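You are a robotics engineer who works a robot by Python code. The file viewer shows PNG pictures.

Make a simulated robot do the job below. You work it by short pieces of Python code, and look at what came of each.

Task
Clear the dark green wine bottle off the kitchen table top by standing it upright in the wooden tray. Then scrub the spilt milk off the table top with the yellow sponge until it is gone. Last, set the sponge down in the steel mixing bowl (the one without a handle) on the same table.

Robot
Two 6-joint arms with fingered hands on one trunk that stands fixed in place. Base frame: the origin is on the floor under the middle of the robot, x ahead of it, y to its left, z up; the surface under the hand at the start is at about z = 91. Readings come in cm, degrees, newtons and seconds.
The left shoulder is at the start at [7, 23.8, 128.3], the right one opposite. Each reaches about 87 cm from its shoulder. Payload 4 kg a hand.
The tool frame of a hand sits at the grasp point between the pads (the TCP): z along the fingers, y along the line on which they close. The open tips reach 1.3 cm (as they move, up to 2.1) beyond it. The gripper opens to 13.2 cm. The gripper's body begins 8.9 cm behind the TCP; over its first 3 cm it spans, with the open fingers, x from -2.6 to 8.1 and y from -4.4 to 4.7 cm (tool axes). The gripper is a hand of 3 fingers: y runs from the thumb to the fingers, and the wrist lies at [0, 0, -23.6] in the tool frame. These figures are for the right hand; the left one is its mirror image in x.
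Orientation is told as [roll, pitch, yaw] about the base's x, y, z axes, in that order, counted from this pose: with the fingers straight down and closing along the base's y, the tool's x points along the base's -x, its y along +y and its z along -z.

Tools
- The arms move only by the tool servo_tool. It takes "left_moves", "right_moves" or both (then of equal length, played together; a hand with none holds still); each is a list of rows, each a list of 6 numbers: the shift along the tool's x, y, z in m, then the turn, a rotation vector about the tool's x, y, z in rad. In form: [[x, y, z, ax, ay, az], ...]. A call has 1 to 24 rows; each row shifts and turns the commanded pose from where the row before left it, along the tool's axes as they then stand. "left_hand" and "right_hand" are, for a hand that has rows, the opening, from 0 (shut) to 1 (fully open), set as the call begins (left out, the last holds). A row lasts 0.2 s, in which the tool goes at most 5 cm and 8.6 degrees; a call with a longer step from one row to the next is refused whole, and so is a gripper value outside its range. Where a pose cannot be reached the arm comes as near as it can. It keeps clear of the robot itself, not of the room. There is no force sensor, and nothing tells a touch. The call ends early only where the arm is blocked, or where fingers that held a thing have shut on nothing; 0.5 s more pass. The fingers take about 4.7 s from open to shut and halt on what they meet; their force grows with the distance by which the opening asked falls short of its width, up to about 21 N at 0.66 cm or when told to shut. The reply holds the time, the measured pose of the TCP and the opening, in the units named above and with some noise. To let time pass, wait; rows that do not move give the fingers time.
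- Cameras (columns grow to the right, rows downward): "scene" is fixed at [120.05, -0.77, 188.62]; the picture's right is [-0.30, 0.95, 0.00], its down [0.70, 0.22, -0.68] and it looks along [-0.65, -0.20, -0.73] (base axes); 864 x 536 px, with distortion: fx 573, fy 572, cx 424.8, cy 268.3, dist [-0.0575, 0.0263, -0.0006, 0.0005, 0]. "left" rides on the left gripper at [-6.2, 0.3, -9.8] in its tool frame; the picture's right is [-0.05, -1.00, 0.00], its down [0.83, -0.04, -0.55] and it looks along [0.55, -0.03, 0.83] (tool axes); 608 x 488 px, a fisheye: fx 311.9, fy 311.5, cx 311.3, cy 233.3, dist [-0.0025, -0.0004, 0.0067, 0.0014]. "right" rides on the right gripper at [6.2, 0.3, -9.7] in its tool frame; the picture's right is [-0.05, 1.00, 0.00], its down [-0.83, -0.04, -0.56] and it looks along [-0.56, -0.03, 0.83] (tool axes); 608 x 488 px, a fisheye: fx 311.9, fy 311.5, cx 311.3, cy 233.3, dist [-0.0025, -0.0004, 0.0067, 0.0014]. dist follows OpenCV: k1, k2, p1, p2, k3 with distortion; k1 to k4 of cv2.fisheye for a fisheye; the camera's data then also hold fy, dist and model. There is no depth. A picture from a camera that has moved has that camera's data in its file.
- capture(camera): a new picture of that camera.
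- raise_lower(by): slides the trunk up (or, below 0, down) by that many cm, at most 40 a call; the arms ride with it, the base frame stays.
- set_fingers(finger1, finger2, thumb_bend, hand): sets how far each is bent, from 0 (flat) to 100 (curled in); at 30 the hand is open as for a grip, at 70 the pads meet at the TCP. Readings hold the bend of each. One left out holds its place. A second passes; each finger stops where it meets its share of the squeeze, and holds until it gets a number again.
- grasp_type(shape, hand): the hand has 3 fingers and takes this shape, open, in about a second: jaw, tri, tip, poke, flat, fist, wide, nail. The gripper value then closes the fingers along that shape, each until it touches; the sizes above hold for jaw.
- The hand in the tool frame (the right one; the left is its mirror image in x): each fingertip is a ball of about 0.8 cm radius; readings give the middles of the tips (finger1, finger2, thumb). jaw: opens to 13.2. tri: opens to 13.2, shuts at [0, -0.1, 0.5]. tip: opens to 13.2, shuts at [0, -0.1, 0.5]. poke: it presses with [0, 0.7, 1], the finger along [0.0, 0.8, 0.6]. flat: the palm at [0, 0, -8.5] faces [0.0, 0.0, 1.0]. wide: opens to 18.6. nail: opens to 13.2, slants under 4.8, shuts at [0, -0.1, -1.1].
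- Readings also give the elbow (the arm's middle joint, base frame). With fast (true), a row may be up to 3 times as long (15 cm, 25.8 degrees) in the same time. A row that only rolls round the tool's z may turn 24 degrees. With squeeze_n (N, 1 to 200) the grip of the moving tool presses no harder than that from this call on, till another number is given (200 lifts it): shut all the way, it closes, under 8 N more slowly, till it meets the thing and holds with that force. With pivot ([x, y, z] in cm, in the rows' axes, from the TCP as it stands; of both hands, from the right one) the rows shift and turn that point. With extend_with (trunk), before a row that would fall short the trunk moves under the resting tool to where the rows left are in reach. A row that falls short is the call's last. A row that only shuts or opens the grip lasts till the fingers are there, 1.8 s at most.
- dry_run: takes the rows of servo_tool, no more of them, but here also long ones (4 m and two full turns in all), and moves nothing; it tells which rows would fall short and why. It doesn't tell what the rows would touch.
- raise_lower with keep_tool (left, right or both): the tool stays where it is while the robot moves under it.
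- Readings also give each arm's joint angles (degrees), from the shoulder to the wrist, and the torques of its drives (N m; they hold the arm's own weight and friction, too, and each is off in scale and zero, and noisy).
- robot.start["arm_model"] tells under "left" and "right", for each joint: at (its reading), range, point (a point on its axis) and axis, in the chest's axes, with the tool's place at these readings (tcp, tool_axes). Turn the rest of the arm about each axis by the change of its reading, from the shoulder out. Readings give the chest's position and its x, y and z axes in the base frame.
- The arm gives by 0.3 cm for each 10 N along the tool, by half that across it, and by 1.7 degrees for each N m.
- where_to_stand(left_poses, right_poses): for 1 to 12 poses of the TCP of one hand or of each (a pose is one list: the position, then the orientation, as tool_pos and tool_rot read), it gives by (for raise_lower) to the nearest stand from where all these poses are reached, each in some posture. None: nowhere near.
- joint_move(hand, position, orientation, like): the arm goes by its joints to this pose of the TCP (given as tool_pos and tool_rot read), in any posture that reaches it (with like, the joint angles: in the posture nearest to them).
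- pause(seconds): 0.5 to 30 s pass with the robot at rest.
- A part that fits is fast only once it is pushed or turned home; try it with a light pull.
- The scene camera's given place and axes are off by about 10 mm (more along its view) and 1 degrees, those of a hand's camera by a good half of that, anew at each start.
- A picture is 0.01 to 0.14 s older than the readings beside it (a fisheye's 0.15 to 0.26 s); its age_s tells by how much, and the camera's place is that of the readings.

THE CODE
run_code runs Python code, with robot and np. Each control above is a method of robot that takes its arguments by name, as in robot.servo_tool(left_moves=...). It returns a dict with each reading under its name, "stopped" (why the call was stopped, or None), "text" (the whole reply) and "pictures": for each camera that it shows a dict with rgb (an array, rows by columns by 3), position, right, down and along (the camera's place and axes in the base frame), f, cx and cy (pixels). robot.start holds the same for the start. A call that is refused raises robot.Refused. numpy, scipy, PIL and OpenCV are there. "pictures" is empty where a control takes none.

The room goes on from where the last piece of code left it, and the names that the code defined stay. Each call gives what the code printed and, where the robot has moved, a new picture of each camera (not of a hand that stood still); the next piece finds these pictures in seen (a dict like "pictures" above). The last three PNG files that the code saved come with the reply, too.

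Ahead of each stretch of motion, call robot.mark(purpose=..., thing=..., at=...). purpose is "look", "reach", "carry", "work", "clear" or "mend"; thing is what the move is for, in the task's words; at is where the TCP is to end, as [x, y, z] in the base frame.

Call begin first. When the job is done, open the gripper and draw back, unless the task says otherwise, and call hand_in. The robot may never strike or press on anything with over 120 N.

Request:
begin()

```text
The code runs in /workdir/runs/start0.
t: 0.0
left_tool_pos: [31.37, 32.66, 115.35]
left_tool_rot: [0.0, 0.1, 0.0]
left_opening: 13.19
left_shape: jaw
left_bend: [30.0, 30.0, 30.0]
left_fingertips: [[-1.21, 7.46, 0.53], [1.15, 7.46, 0.5], [0.03, -7.53, 0.34]]
left_joint angles: [12.7, 120.9, 0.0, 138.8, -59.4, 76.6, -48.4]
left_joint torques: [3.97, 8.11, 0.76, -3.2, 0.16, 0.05, 0.04]
left_elbow: [6.12, 51.27, 145.01]
right_tool_pos: [34.47, -45.25, 123.7]
right_tool_rot: [0.1, 0.1, 0.2]
right_opening: 13.18
right_shape: jaw
right_bend: [30.0, 30.0, 30.0]
right_fingertips: [[1.23, 7.4, 0.42], [-1.17, 7.35, 0.42], [-0.01, -7.43, 0.39]]
right_joint angles: [27.0, 102.3, 0.0, 114.1, -67.6, 109.7, 115.0]
right_joint torques: [5.5, 11.64, 0.13, -1.82, -0.01, -0.04, 0.06]
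right_elbow: [6.59, -55.28, 135.42]
trunk travel left (down, up): [-72.9, 21.1]
chest position: [0.14, -0.1, 128.27]
chest axes: [[1.0, 0.0002, -0.0013], [-0.0002, 1.0, 0.0003], [0.0013, -0.0003, 1.0]]
at 0 s; pictures: scene, right, left
```

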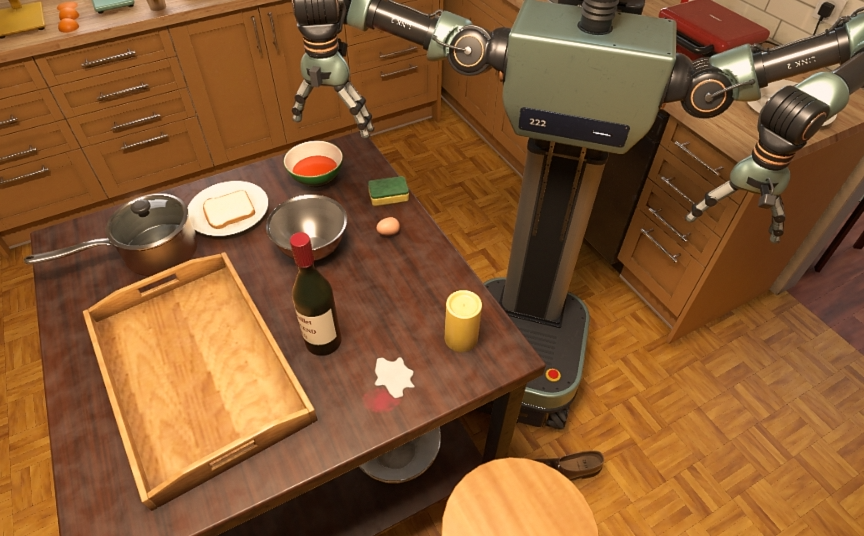

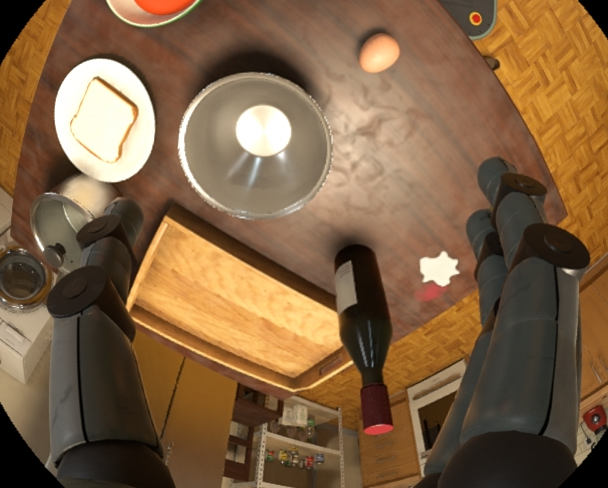

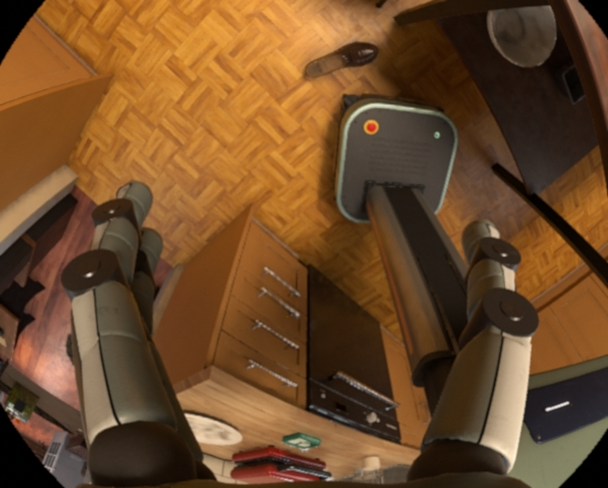

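```python
import cv2, json
from PIL import Image
S=robot.start
print(S.keys())
for k,p in S['pictures'].items():
    print(k,{a:(b if a!='rgb' else b.shape) for a,b in p.items()})
print(S['arm_model'])
def save(p,name,box=None,s=2):
    im=Image.fromarray(p['rgb'] if isinstance(p,dict) else p)
    if box: im=im.crop(box)
    im=im.resize((int(im.width*s),int(im.height*s)),Image.LANCZOS); im.save(name)
P0=S['pictures']
save(P0['scene'],'a.png',(0,100,560,536),3)
save(P0['right'],'b.png',None,2.5)
```

```text
dict_keys(['stopped', 'text', 't', 'left_tool_pos', 'left_tool_rot', 'left_opening', 'left_shape', 'left_bend', 'left_fingertips', 'left_joint angles', 'left_joint torques', 'left_elbow', 'right_tool_pos', 'right_tool_rot', 'right_opening', 'right_shape', 'right_bend', 'right_fingertips', 'right_joint angles', 'right_joint torques', 'right_elbow', 'trunk travel left (down, up)', 'chest position', 'chest axes', 'pictures', 'arm_model'])
scene {'position': array([120.05,  -0.77, 188.62]), 'right': array([-0.3009,  0.9537,  0.    ]), 'down': array([ 0.7005,  0.221 , -0.6786]), 'along': array([-0.6471, -0.2042, -0.7346]), 'f': 573.0, 'cx': 424.8, 'cy': 268.3, 'fy': 572.0, 'dist': array([-0.0575,  0.0263, -0.0006,  0.0005,  0.    ]), 'model': 'radial', 'age_s': 0.048, 'rgb': (536, 864, 3)}
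right {'position': array([ 28.15, -44.84, 133.54]), 'right': array([ 4.960e-02,  9.987e-01, -7.000e-04]), 'down': array([ 0.8317, -0.0409,  0.5537]), 'along': array([ 0.5529, -0.0281, -0.8327]), 'f': 311.9, 'cx': 311.3, 'cy': 233.3, 'fy': 311.5, 'dist': array([-0.0025, -0.0004,  0.0067,  0.0014]), 'model': 'fisheye', 'age_s': 0.201, 'rgb': (488, 608, 3)}
left {'position': array([ 37.6 ,  32.99, 125.21]), 'right': array([ 5.260e-02, -9.986e-01, -7.000e-04]), 'down': array([-0.8303, -0.0441,  0.5556]), 'along': array([-0.5549, -0.0287, -0.8315]), 'f': 311.9, 'cx': 311.3, 'cy': 233.3, 'fy': 311.5, 'dist': array([-0.0025, -0.0004,  0.0067,  0.0014]), 'model': 'fisheye', 'age_s': 0.184, 'rgb': (488, 608, 3)}
{'left': {'at': [12.72, 120.85, 0.0, 138.75, -59.41, 76.64, -48.43], 'range': [[-66.0, 170.0], [-23.0, 147.0], [0.0, 0.0], [2.0, 144.0], [-164.0, 164.0], [-115.0, 115.0], [-172.0, 172.0]], 'point': [[6.84, 16.83, 0.05], [6.84, 23.81, 0.04], [5.75, 32.06, 4.85], [6.12, 51.33, 16.73], [15.44, 46.51, 15.89], [31.06, 32.66, 10.96], [31.07, 32.66, 5.46]], 'axis': [[0.0, -1.0, 0.0003], [0.9752, 0.0001, 0.2214], [0.0, 0.0, 0.0], [0.1901, 0.5126, -0.8373], [-0.7283, 0.6456, 0.2299], [0.6635, 0.7482, 0.0009], [-0.0015, 0.0002, 1.0]], 'slides': [False, False, False, False, False, False, False], 'tcp': [31.1, 32.65, -12.67], 'tool_axes': [[-1.0, 0.0, -0.0015], [0.0, 1.0, -0.0002], [0.0015, -0.0002, -1.0]]}, 'right': {'at': [27.03, 102.3, 0.0, 114.1, -67.61, 109.7, 114.99], 'range': [[-66.0, 170.0], [-23.0, 147.0], [0.0, 0.0], [2.0, 144.0], [-164.0, 164.0], [-115.0, 115.0], [-172.0, 172.0]], 'point': [[6.84, -16.75, 0.06], [6.84, -23.73, 0.06], [5.91, -33.12, 1.88], [6.39, -55.05, 7.51], [15.82, -53.68, 12.0], [34.1, -45.12, 19.25], [34.11, -45.12, 13.75]], 'axis': [[0.0, -1.0, 0.0003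], [-0.8902, -0.0001, -0.4555], [0.0, 0.0, 0.0], [-0.4451, 0.2132, 0.8697], [0.8522, 0.3991, 0.3383], [-0.4238, 0.9058, -0.001], [0.0015, -0.0004, -1.0]], 'slides': [False, False, False, False, False, False, False], 'tcp': [34.13, -45.13, -4.38], 'tool_axes': [[-1.0, -0.0014, -0.0015], [-0.0014, 1.0, -0.0004], [0.0015, -0.0004, -1.0]]}}
at 0 s; pictures: a.png, b.png
```

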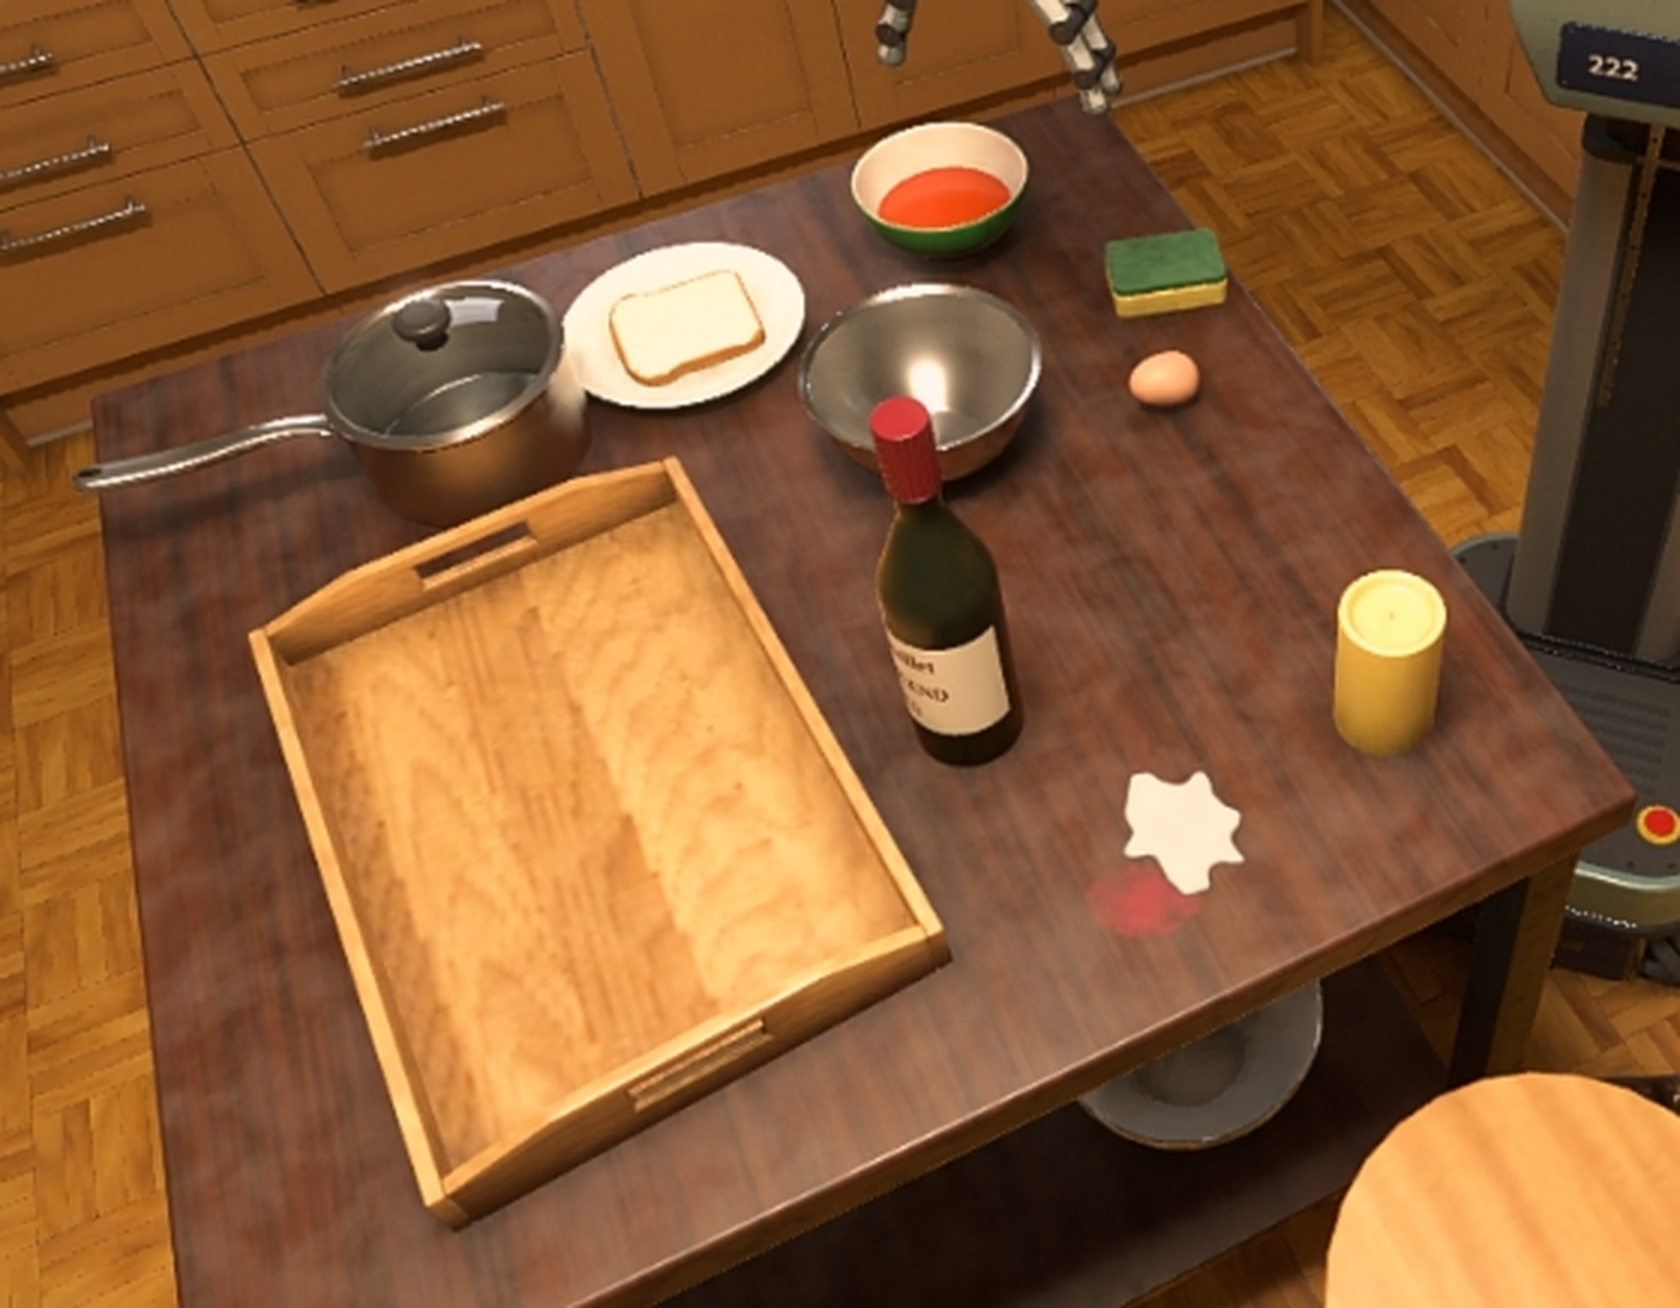

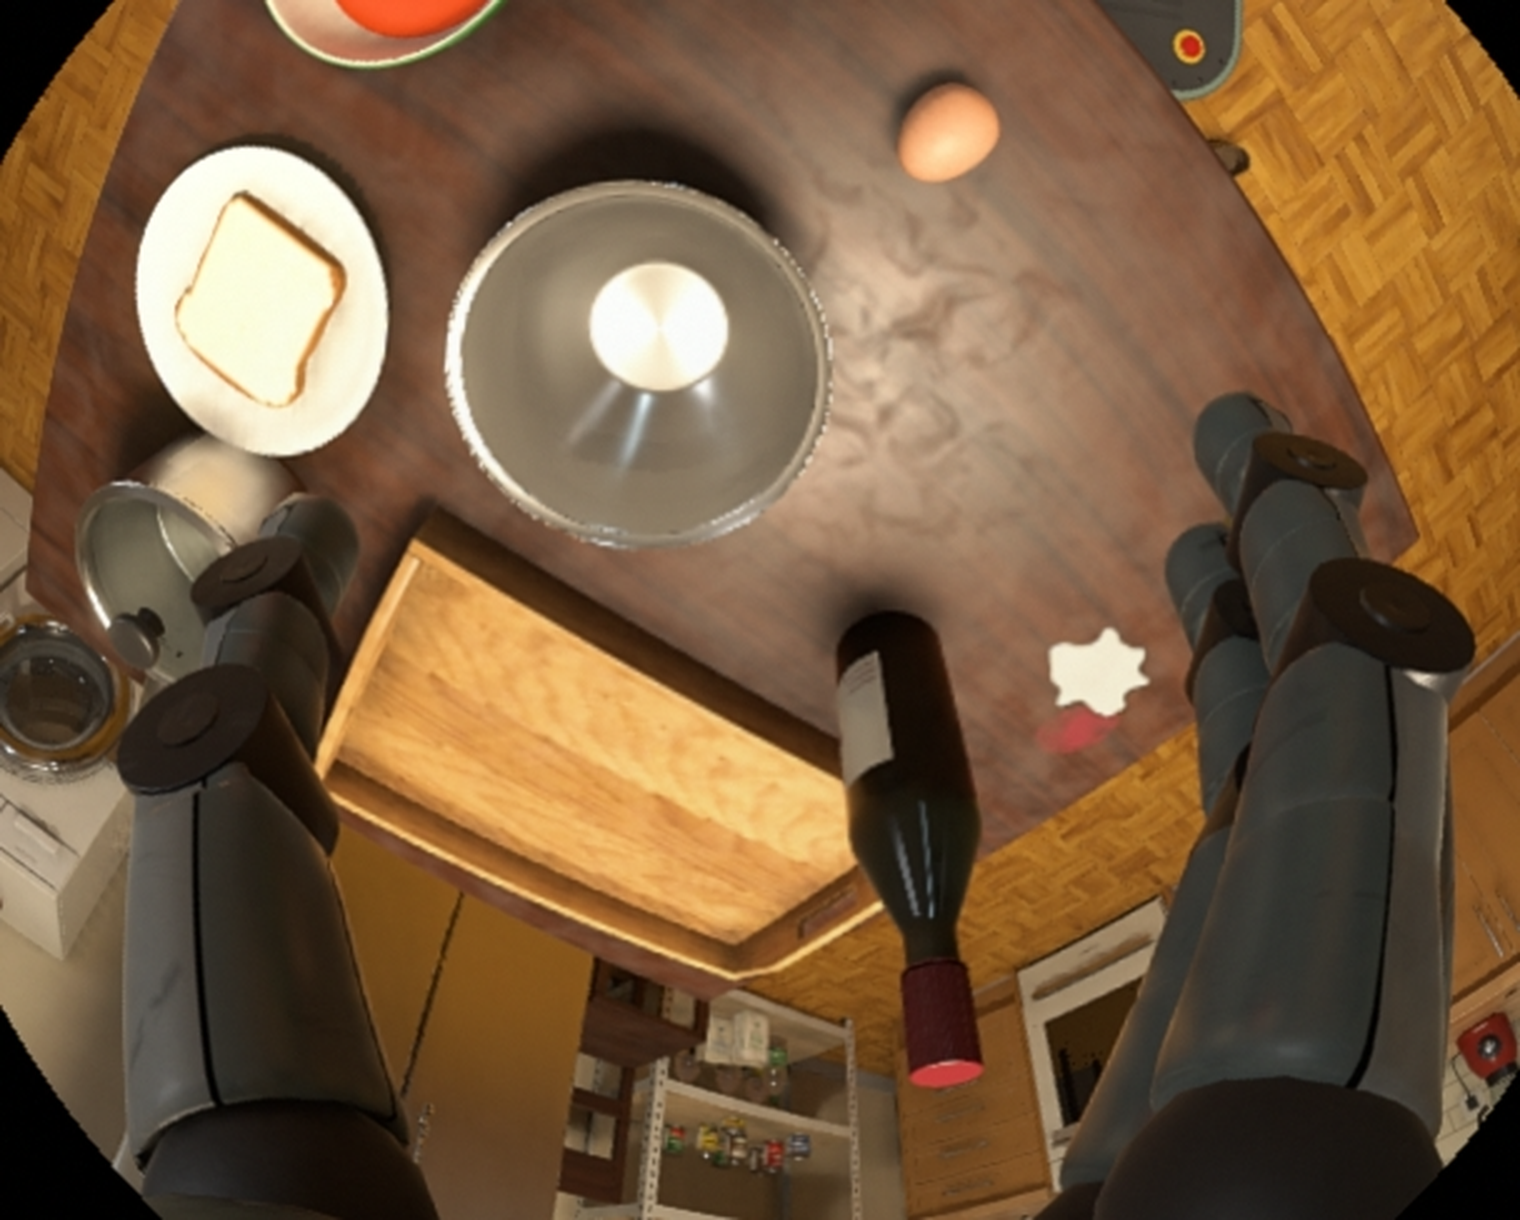

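```python
from scipy.spatial.transform import Rotation as Rot
np.set_printoptions(precision=2,suppress=True)
def KM(p): return np.array([[p['f'],0,p['cx']],[0,p['fy'],p['cy']],[0,0,1.]])
def CR(p): return np.array([p['right'],p['down'],p['along']],float).T
def ray(p,uv):
    pt=np.array([[uv]],float)
    if p['model']=='fisheye':
        xd=np.array([(uv[0]-p['cx'])/p['f'],(uv[1]-p['cy'])/p['fy']]); td=np.linalg.norm(xd); k=p['dist']; t=td
        for i in range(30): t=td/(1+k[0]*t**2+k[1]*t**4+k[2]*t**6+k[3]*t**8)
        d=np.r_[xd/max(td,1e-9)*np.sin(t),np.cos(t)]
    else:
        n=cv2.undistortPoints(pt,KM(p),np.array(p['dist']))[0,0]; d=np.r_[n,1]
    d=CR(p)@d
    return np.array(p['position'],float),d/np.linalg.norm(d)
def proj(p,X):
    X=np.atleast_2d(np.array(X,float)); c=(X-p['position'])@CR(p)
    if p['model']=='fisheye':
        r=np.hypot(c[:,0],c[:,1]); t=np.arctan2(r,c[:,2]); k=p['dist']; td=t*(1+k[0]*t**2+k[1]*t**4+k[2]*t**6+k[3]*t**8)
        return np.c_[p['cx']+p['f']*td*c[:,0]/r,p['cy']+p['fy']*td*c[:,1]/r]
    return cv2.projectPoints(c,np.zeros(3),np.zeros(3),KM(p),np.array(p['dist']))[0][:,0]
def onz(p,uv,z):
    o,d=ray(p,uv); return o+d*(z-o[2])/d[2]
def tri(*obs):
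    A=np.zeros((3,3));b=np.zeros(3);rs=[ray(p,uv) for p,uv in obs]
    for o,d in rs:
        M=np.eye(3)-np.outer(d,d);A+=M;b+=M@o
    X=np.linalg.solve(A,b)
    return X,[round(float(np.linalg.norm(np.cross(X-o,d))),2) for o,d in rs]
sc=P0['scene'];rc=P0['right']
A=lambda x,y:((x+.5)/3-.5,(y+.5)/3-.5+100)
B=lambda x,y:((x+.5)/2.5-.5,(y+.5)/2.5-.5)
pairs={'egg':(A(1164,378),B(949,132)),'cap':(A(900,418),B(945,1073)),'milk':(A(1183,828),B(1098,672)),'red':(A(1143,902),B(1077,733)),
'tablecorner':(A(1634,797),B(1418,538)),'traycorner':(A(675,459),B(415,540)),'traycorner2':(A(250,635),B(313,770)),'bowl':(A(920,370),B(640,362)),'tray3':(A(437,1210),B(738,978)),'tc2':(A(93,400),B(27,595))}
for k,(a,b) in pairs.items(): print(k,*tri((sc,a),(rc,b)),onz(sc,a,91),onz(rc,b,91))
for k,a in {'sp1':A(1117,318),'sp2':A(1225,303),'bottle':A(968,722),'candle':A(1383,712),'tr':A(950,962),'tr2':A(455,1230)}.items(): print(k,onz(sc,a,91))
save(sc,'a.png',(340,340,440,430),10)
save(rc,'b.png',(400,235,480,315),10)
save(sc,'c.png',(280,80,430,250),7)
```

```text
egg [ 28.8  -37.93  97.3 ] [0.72, 0.72] [ 23.03 -41.09  91.  ] [ 28.47 -36.    91.  ]
cap [ 61.32 -40.24 122.01] [0.84, 0.84] [ 33.95 -59.99  91.  ] [146.91 -25.51  91.  ]
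milk [ 64.28 -24.02  92.79] [0.62, 0.62] [ 63.55 -25.    91.  ] [ 65.6  -22.51  91.  ]
red [ 70.28 -24.53  92.97] [0.63, 0.63] [ 69.53 -25.59  91.  ] [ 72.03 -22.95  91.  ]
tablecorner [53.33  3.17 92.99] [0.3, 0.3] [52.22  3.04 91.  ] [54.45  5.91 91.  ]
traycorner [ 48.83 -68.83  97.02] [1.42, 1.42] [ 43.63 -75.19  91.  ] [ 51.58 -70.86  91.  ]
traycorner2 [ 72.07 -89.32  95.1 ] [1.88, 1.88] [ 69.14 -95.94  91.  ] [ 75.21 -91.    91.  ]
bowl [ 38.22 -52.71 101.7 ] [1.5, 1.5] [ 28.22 -60.93  91.  ] [ 40.83 -53.42  91.  ]
tray3 [101.48 -53.33  95.86] [0.74, 0.74] [100.55 -56.97  91.  ] [110.06 -53.62  91.  ]
tc2 [  54.18 -122.77   91.62] [1.7, 1.7] [  52.44 -126.28   91.  ] [  54.05 -120.49   91.  ]
sp1 [ 17.12 -47.55  91.  ]
sp2 [ 12.46 -39.31  91.  ]
bottle [ 60.   -42.11  91.  ]
candle [ 50.48 -14.87  91.  ]
tr [ 77.18 -35.59  91.  ]
tr2 [101.19 -55.31  91.  ]
at 0 s; pictures: a.png, b.png, c.png
```

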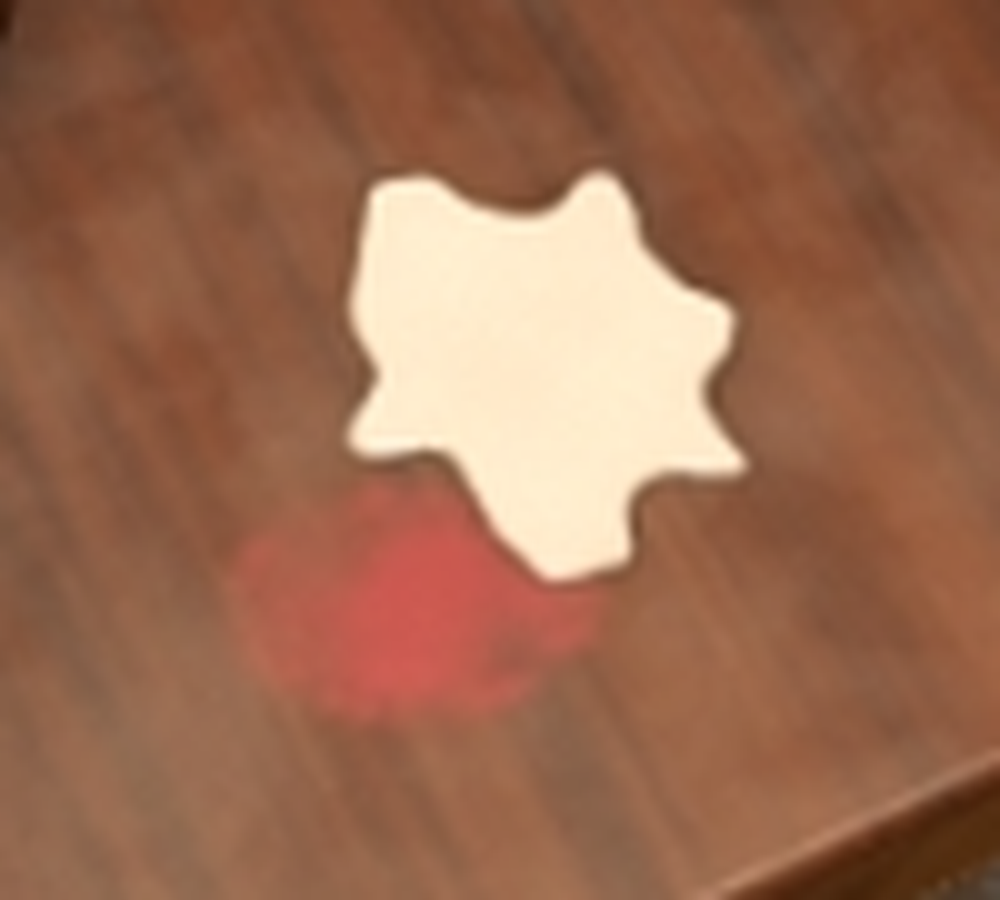

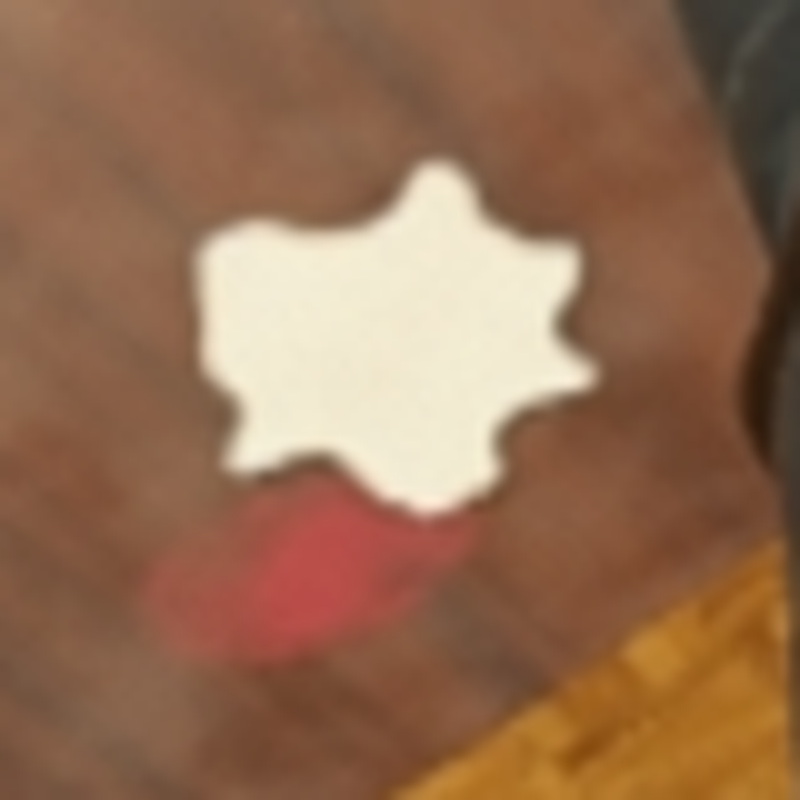

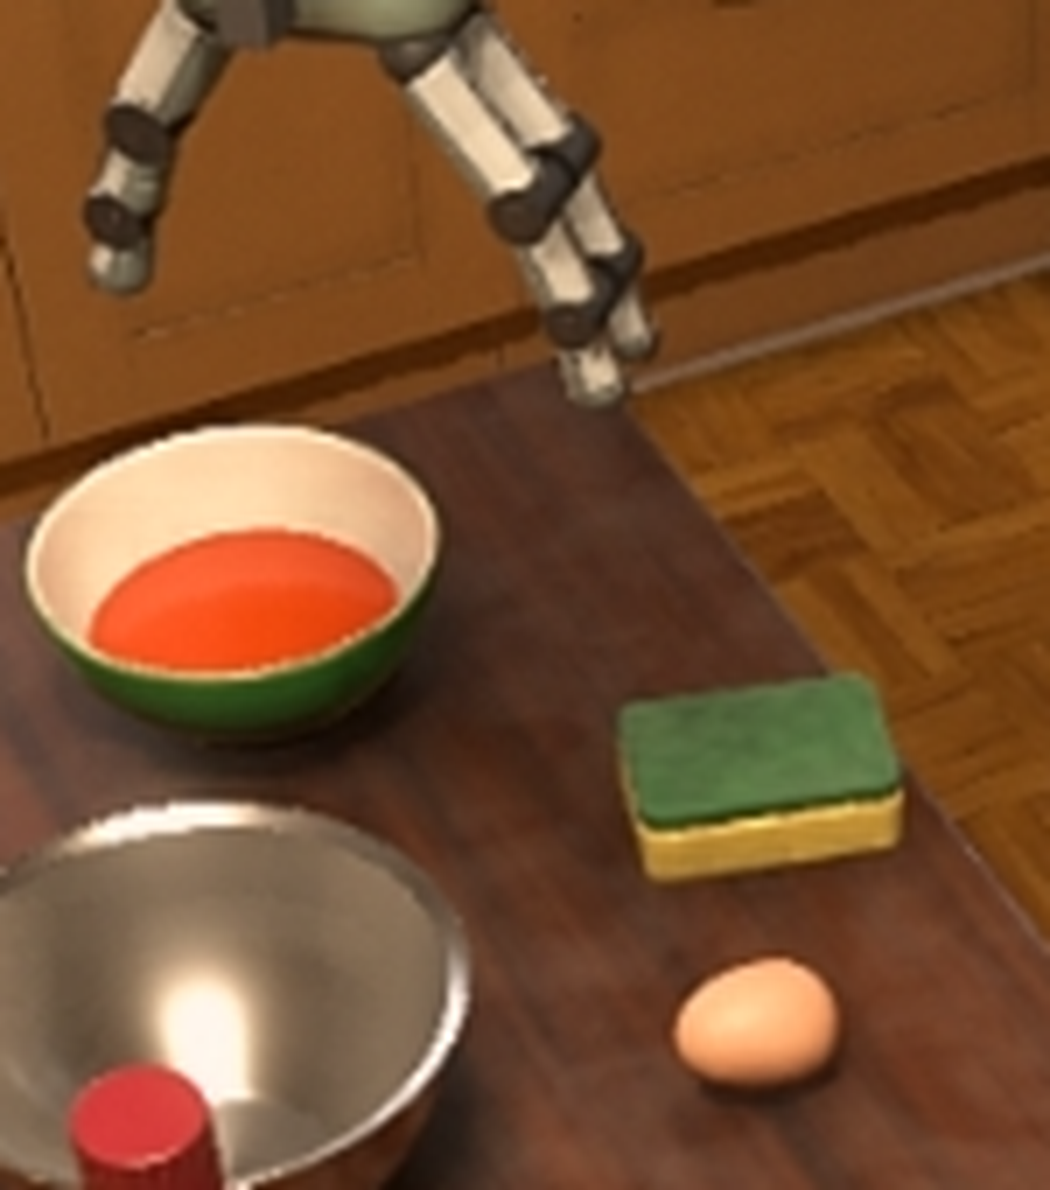

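```python
R0=np.diag([-1.,1,-1])
def RM(rpy): return Rot.from_euler('xyz',rpy,degrees=True).as_matrix()@R0
def RPY(R): return Rot.from_matrix(R@R0.T).as_euler('xyz',degrees=True)
def tips(r,h): return np.array(r[h+'_tool_pos'])+np.array(r[h+'_fingertips'])@RM(r[h+'_tool_rot']).T
from PIL import ImageDraw
def tile(p,c,half=20,s=10,marks=()):
    x0=int(round(c[0]))-half;y0=int(round(c[1]))-half
    im=Image.fromarray(p['rgb']).crop((x0,y0,x0+2*half,y0+2*half)).resize((2*half*s,2*half*s),Image.BICUBIC)
    d=ImageDraw.Draw(im)
    st=10 if half<=40 else 20
    for x in range(x0,x0+2*half):
        if x%st==0: d.line([((x-x0+.5)*s,0),((x-x0+.5)*s,8)],fill='cyan'); d.text(((x-x0+.5)*s-8,9),str(x),fill='cyan')
    for y in range(y0,y0+2*half):
        if y%st==0: d.line([(0,(y-y0+.5)*s),(8,(y-y0+.5)*s)],fill='cyan'); d.text((10,(y-y0+.5)*s-5),str(y),fill='cyan')
    for x in range(x0,x0+2*half):
        for y in range(y0,y0+2*half):
            if x%st==0 and y%st==0: d.ellipse([(x-x0+.5)*s-1,(y-y0+.5)*s-1,(x-x0+.5)*s+1,(y-y0+.5)*s+1],fill='cyan')
    for m in marks:
        u=(m[0]-x0+.5)*s;v=(m[1]-y0+.5)*s
        d.ellipse([u-2,v-2,u+2,v+2],fill='magenta')
    return im
def sheet(ims,name,n=3):
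    w=max(i.width for i in ims);h=max(i.height for i in ims)
    o=Image.new('RGB',(w*min(n,len(ims)),h*((len(ims)+n-1)//n)))
    for i,im in enumerate(ims): o.paste(im,(i%n*w,i//n*h))
    o.save(name)
lc=P0['left']
tr=proj(sc,tips(S,'right'));tl=proj(sc,tips(S,'left'))
print(tr,tl)
sheet([tile(sc,tr[0],marks=tr),tile(sc,tr[2],marks=tr),tile(sc,tl[0],marks=tl),tile(sc,tl[2],marks=tl),tile(sc,(550,372)),tile(rc,(476,20)),tile(lc,(372,128)),tile(rc,(565,215)),tile(sc,(300,245))],'a.png')
t=proj(rc,tips(S,'right'));print(t)
t2=proj(lc,tips(S,'left'));print(t2)
sheet([tile(rc,t[0]/2+t[1]/2,60,5,t),tile(rc,t[2],60,5,t),tile(lc,t2[0]/2+t2[1]/2,60,5,t2),tile(lc,t2[2],60,5,t2)],'b.png',2)
sheet([tile(sc,(224,255)),tile(sc,(85,312)),tile(sc,(146,503)),tile(sc,(32,233)),tile(rc,(168,214)),tile(rc,(127,310)),tile(rc,(295,388)),tile(rc,(20,238))],'c.png',4)
```

```text
[[377.59 142.25]
 [372.97 149.14]
 [305.96 133.12]] [[783.46 256.35]
 [782.15 247.47]
 [698.96 233.79]]
[[489.86 190.24]
 [476.66 238.91]
 [140.08 231.81]]
[[131.32 186.53]
 [142.87 234.62]
 [483.83 230.5 ]]
at 0 s; pictures: a.png, b.png, c.png
```

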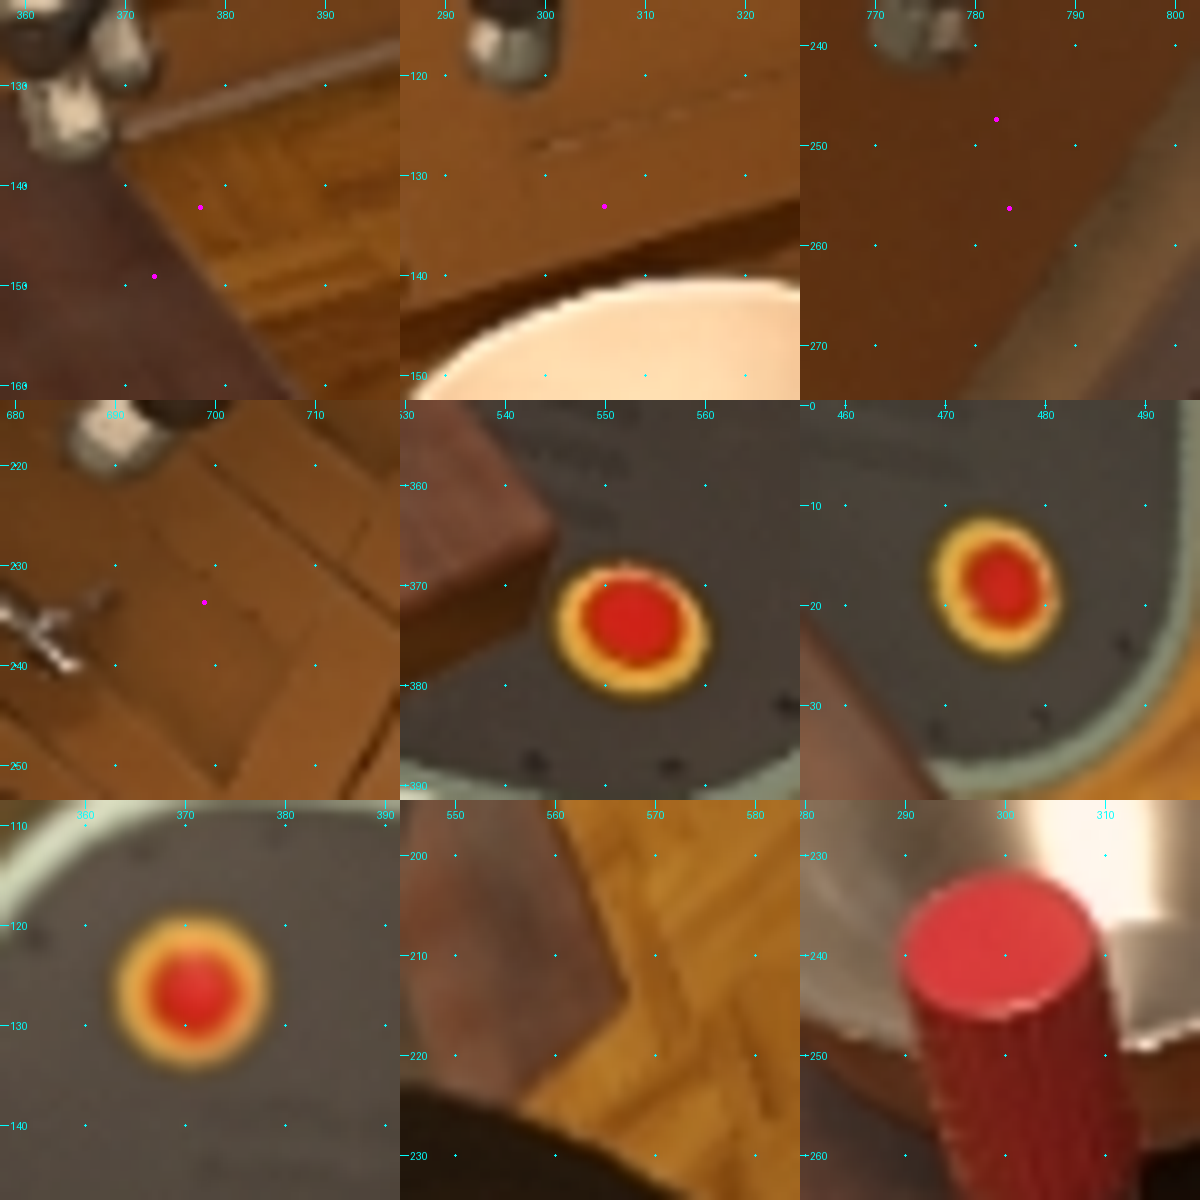

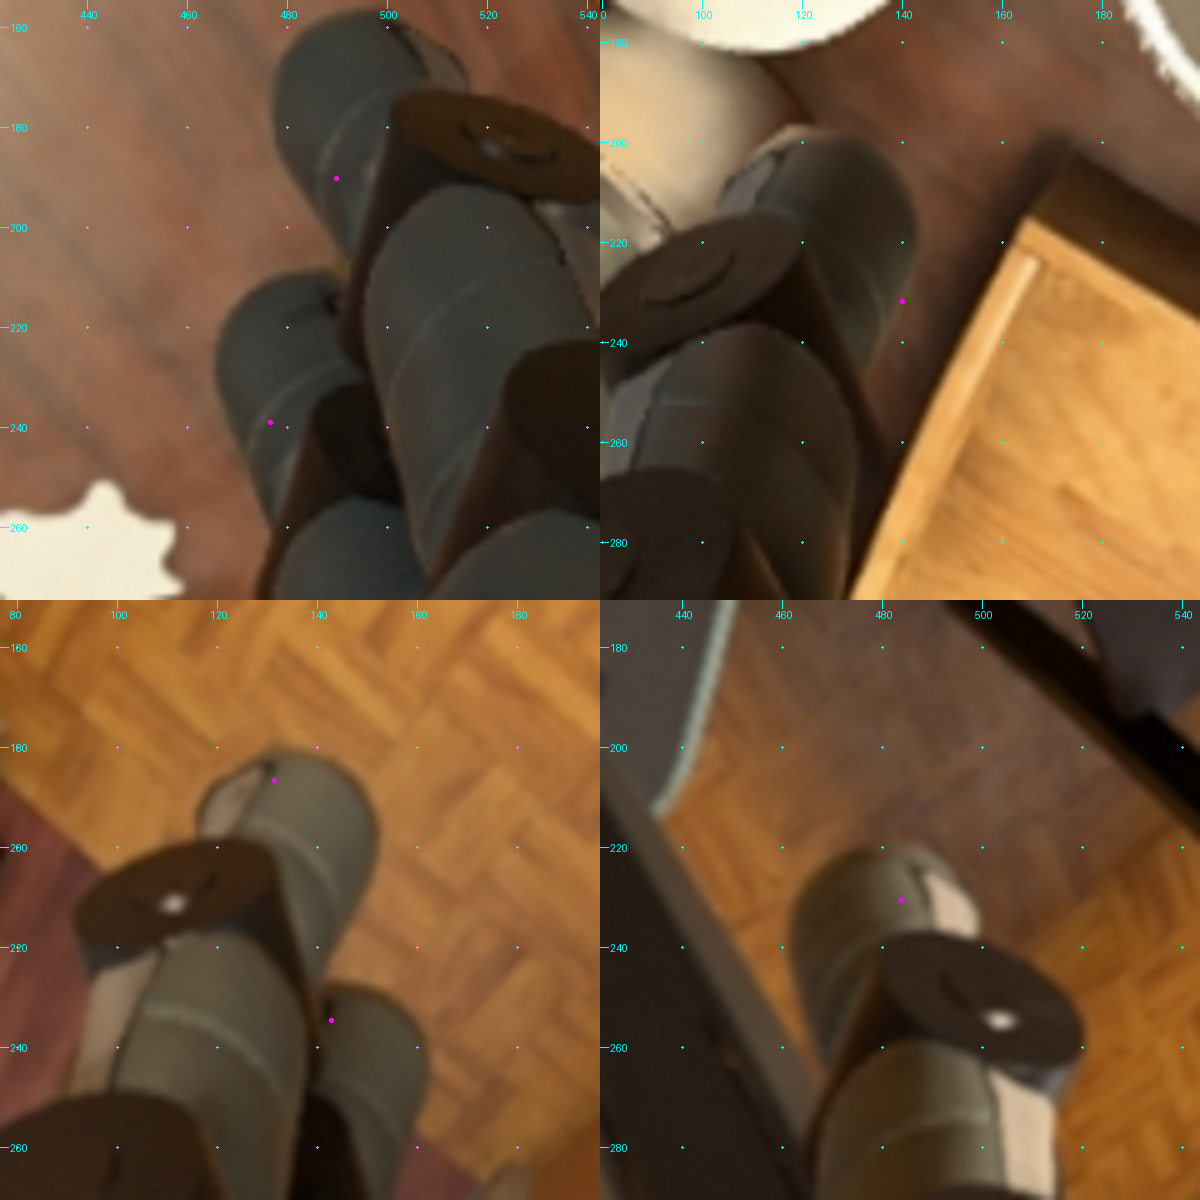

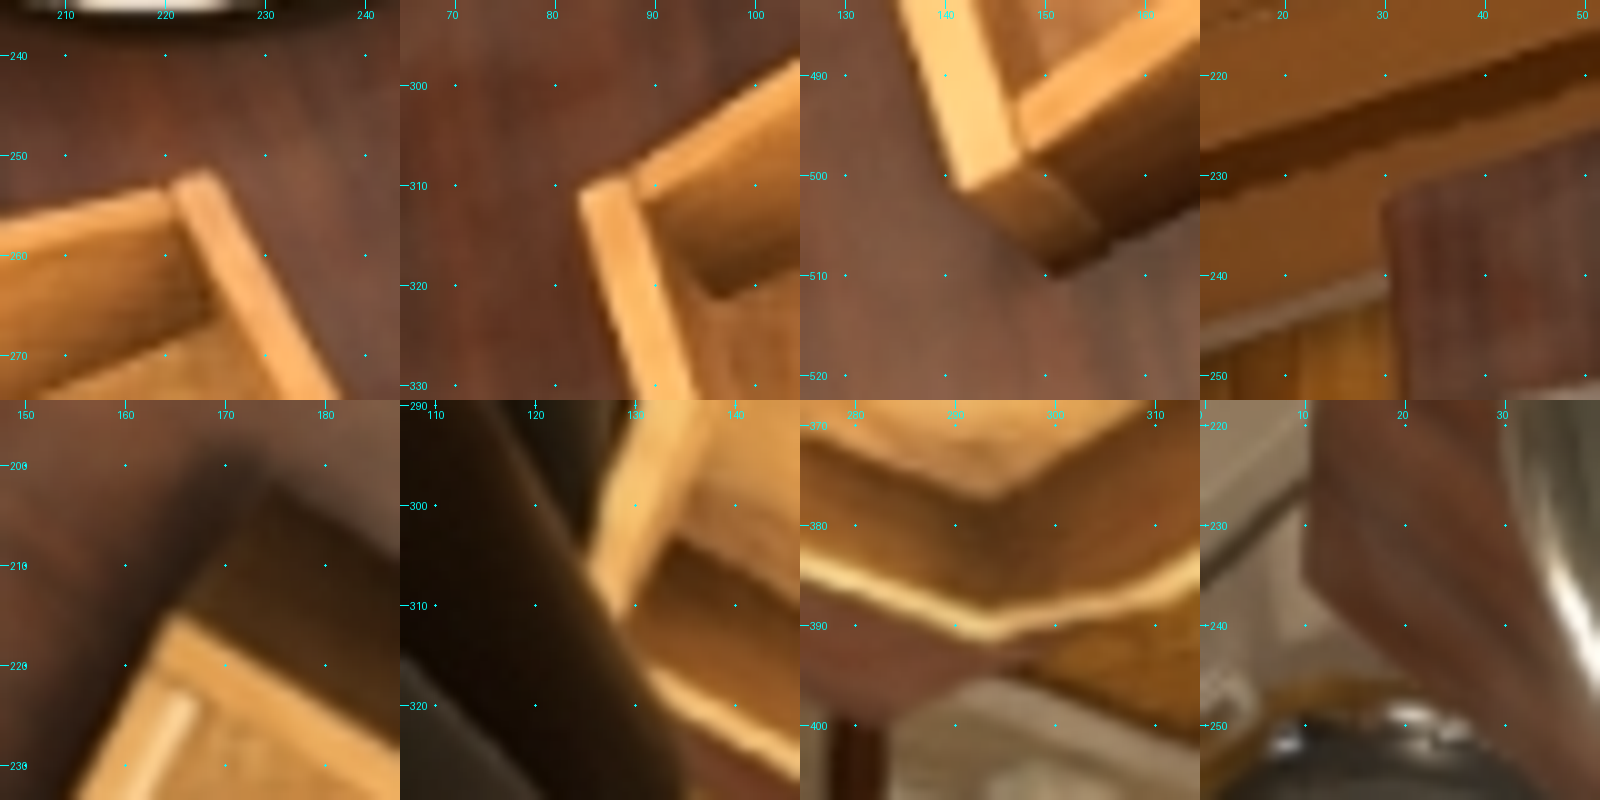

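```python
from scipy.optimize import least_squares
CAL={'scene':np.zeros(6),'right':np.zeros(6),'left':np.zeros(6)}
def cor(p,name,c=None):
    c=CAL[name] if c is None else c
    R=CR(p); U,_,V=np.linalg.svd(R); R=U@V
    q=dict(p); q['position']=np.array(p['position'])+R@c[:3]; R2=R@Rot.from_rotvec(np.radians(c[3:])).as_matrix()
    q['right'],q['down'],q['along']=R2.T; return q
KN=[] # (cam,pic,X,uv,sigma)
T=tips(S,'right');TL=tips(S,'left')
for X,uv in zip(T,[(369.6,127.3),(364.3,133.7),(296.6,117.6)]): KN.append(('scene',sc,X,uv,0.8))
for X,uv in zip(TL[[0,2]],[(774.3,238.0),(689.6,216.7)]): KN.append(('scene',sc,X,uv,0.8))
for X,uv in zip(T,[(495,176),(482.5,227),(125,217.5)]): KN.append(('right',rc,X,uv,2.5))
for X,uv in zip(TL,[(134.5,198.5),(146,243.5),(479,237.5)]): KN.append(('left',lc,X,uv,2.5))
Ma=lambda x,y:(340+x/10-.5,340+y/10-.5); Mb=lambda x,y:(400+x/10-.5,235+y/10-.5)
PT={ # name:(on table?, obs)
'm1':(1,[('scene',sc,Ma(603,172)),('right',rc,Mb(438,158))]),
'm2':(1,[('scene',sc,Ma(750,466)),('right',rc,Mb(600,378))]),
'm3':(1,[('scene',sc,Ma(348,442)),('right',rc,Mb(222,467))]),
'm4':(1,[('scene',sc,Ma(553,583)),('right',rc,Mb(428,518))]),
'tc':(1,[('scene',sc,(545.3,364.7)),('right',rc,(567.5,214.8))]),
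'tc2':(1,[('scene',sc,(29.8,232.5)),('right',rc,(9.7,235.7))]),
'tr1':(0,[('scene',sc,(224.7,251.5)),('right',rc,(164.7,214.5))]),
'tr3':(0,[('scene',sc,(141.5,502)),('right',rc,(293.3,391.8))]),
'trin2':(0,[('scene',sc,(96,321.5)),('right',rc,(133.6,303))]),
'cap':(0,[('scene',sc,(299.3,239)),('right',rc,B(945,1073))]),
'egg':(0,[('scene',sc,A(1164,378)),('right',rc,B(949,132))]),
'estop':(0,[('scene',sc,(552.7,374.4)),('right',rc,(475.1,18.2)),('left',lc,(370.7,126.6))]),
}
def BA(verbose=True):
    global ZT,XP
    names=list(PT); X0=[tri(*[(cor(p,c),uv) for c,p,uv in PT[n][1]])[0] for n in names]
    cams=['scene','right','left']
    def res(v,lab=None):
        C={c:v[6*i:6*i+6] for i,c in enumerate(cams)}; zt=v[18]; r=[]
        r+=list(C['scene']/[1,1,1.5,1,1,1]); r+=list(C['right']/.6); r+=list(C['left']/.6); r.append((zt-91)/1.)
        cache={}
        def cc(p,c):
            if id(p) not in cache: cache[id(p)]=cor(p,c,C[c])
            return cache[id(p)]
        for c,p,X,uv,s in KN:
            e=proj(cc(p,c),X)[0]-uv; r+=list(e/s)
            if lab is not None: lab.append((c,'known',e))
        for i,n in enumerate(names):
            X=v[19+3*i:22+3*i]
            if PT[n][0]: r.append((X[2]-zt)/.15)
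            for c,p,uv in PT[n][1]:
                e=proj(cc(p,c),X)[0]-uv; r+=list(e/.8)
                if lab is not None: lab.append((c,n,e))
        return np.array(r)
    s=least_squares(res,np.r_[np.concatenate([CAL[c] for c in cams]),91,np.ravel(X0)],loss='soft_l1',f_scale=2)
    cov=np.sqrt(np.diag(np.linalg.inv(s.jac.T@s.jac)))
    for i,c in enumerate(cams): CAL[c]=s.x[6*i:6*i+6]; print(c,CAL[c],cov[6*i:6*i+6])
    ZT=s.x[18];print('ZT',ZT,cov[18]); XP={n:s.x[19+3*i:22+3*i] for i,n in enumerate(names)}
    for i,n in enumerate(names): print(n,XP[n],cov[19+3*i:22+3*i])
    lab=[];res(s.x,lab)
    for l in lab:
        if np.abs(l[2]).max()>1: print(l)
BA()
```

```text
scene [ 0.14  0.74 -0.06 -1.14  0.66  0.46] [0.56 0.66 0.26 0.34 0.27 0.12]
right [ 0.37  0.48  0.88 -0.15 -0.45 -0.26] [0.09 0.09 0.1  0.34 0.18 0.2 ]
left [ 0.04 -0.39 -0.36 -0.06 -0.    0.29] [0.14 0.11 0.13 0.35 0.35 0.39]
ZT 90.86069927924518 0.264270274720522
m1 [ 61.91 -22.92  90.89] [0.22 0.17 0.27]
m2 [ 67.48 -18.15  90.91] [0.23 0.18 0.28]
m3 [ 69.18 -25.78  90.86] [0.23 0.18 0.28]
m4 [ 70.95 -21.02  90.88] [0.23 0.19 0.29]
tc [55.18  5.25 90.78] [0.24 0.19 0.28]
tc2 [  54.71 -121.25   90.85] [0.42 0.6  0.28]
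tr1 [ 49.8  -68.17  95.39] [0.25 0.24 0.28]
tr3 [103.15 -53.21  95.12] [0.29 0.3  0.48]
trin2 [ 73.24 -86.49  92.08] [0.34 0.34 0.35]
cap [ 63.15 -39.1  120.89] [0.21 0.15 0.2 ]
egg [ 29.46 -36.65  93.36] [0.2  0.13 0.32]
estop [14.14 12.01 24.81] [0.6  0.36 0.92]
('right', 'known', array([ 0.97, -1.67]))
('right', 'known', array([0.25, 1.16]))
('left', 'known', array([-0.23, -1.05]))
at 0 s; pictures: none, as the robot has not moved
```

```python
s0=cor(sc,'scene');r0=cor(rc,'right')
def topview(p,z,x=(0,120),y=(-130,20),s=8,grid=10):
    xs=np.arange(x[1],x[0],-1/s);ys=np.arange(y[1],y[0],-1/s)
    Y,X=np.meshgrid(ys,xs);uv=proj(p,np.c_[X.ravel(),Y.ravel(),np.full(X.size,z)]).astype(np.float32)
    im=Image.fromarray(cv2.remap(p['rgb'],uv[:,0].reshape(X.shape),uv[:,1].reshape(X.shape),cv2.INTER_CUBIC))
    d=ImageDraw.Draw(im)
    for a in range(int(np.ceil(x[0]/grid))*grid,int(x[1])+1,grid):
        d.text((2,(x[1]-a)*s-5),str(a),fill='cyan')
        for b in range(int(np.ceil(y[0]/grid))*grid,int(y[1])+1,grid):
            u,v=(y[1]-b)*s,(x[1]-a)*s; d.ellipse([u-1.5,v-1.5,u+1.5,v+1.5],fill='cyan'); d.text((u-8,2),str(b),fill='cyan')
    return im
topview(s0,ZT).save('a.png')
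def circ(c,r,z,n=40): t=np.linspace(0,2*np.pi,n,endpoint=False); return np.c_[c[0]+r*np.cos(t),c[1]+r*np.sin(t),np.full(n,z)]
bc=XP['cap'][:2]
W=np.vstack([circ(bc,3.7,ZT+h) for h in (0,5,10,15,18)]+[circ(bc,1.5,ZT+h,20) for h in (25,30)])
sheet([tile(s0,(315,295),70,6,proj(s0,W)),tile(r0,(365,340),105,4,proj(r0,W))],'b.png')
tile(s0,(389,191),30,16).save('c.png')
print('tray top',[onz(s0,u,95.3) for u in [(224.7,251.5),(82.3,311),(141.5,502),A(943,930)]])
print('tray inner floor',[onz(s0,u,91.9) for u in [(225.5,266.5),(96,321.5)]], onz(r0,(293.5,378),91.9))
print('candle',onz(s0,A(1383,712),ZT),[onz(s0,A(1392,612),z) for z in (102,103,104)])
print('bowl',tri((s0,A(920,370)),(r0,B(640,362))),onz(r0,B(659,326),ZT+.3))
```

```text
tray top [array([ 49.75, -68.2 ,  95.3 ]), array([ 73.42, -88.13,  95.3 ]), array([103.18, -53.09,  95.3 ]), array([ 79.66, -33.1 ,  95.3 ])]
tray inner floor [array([ 51.26, -68.11,  91.9 ]), array([ 73.15, -86.65,  91.9 ])] [101.36 -53.16  91.9 ]
candle [ 53.74 -12.53  90.86] [array([ 53.75, -12.51, 102.  ]), array([ 54.53, -12.37, 103.  ]), array([ 55.3 , -12.23, 104.  ])]
bowl (array([ 39.41, -51.99,  99.03]), [0.28, 0.28]) [ 39.65 -52.08  91.16]
at 0 s; pictures: a.png, b.png, c.png
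```

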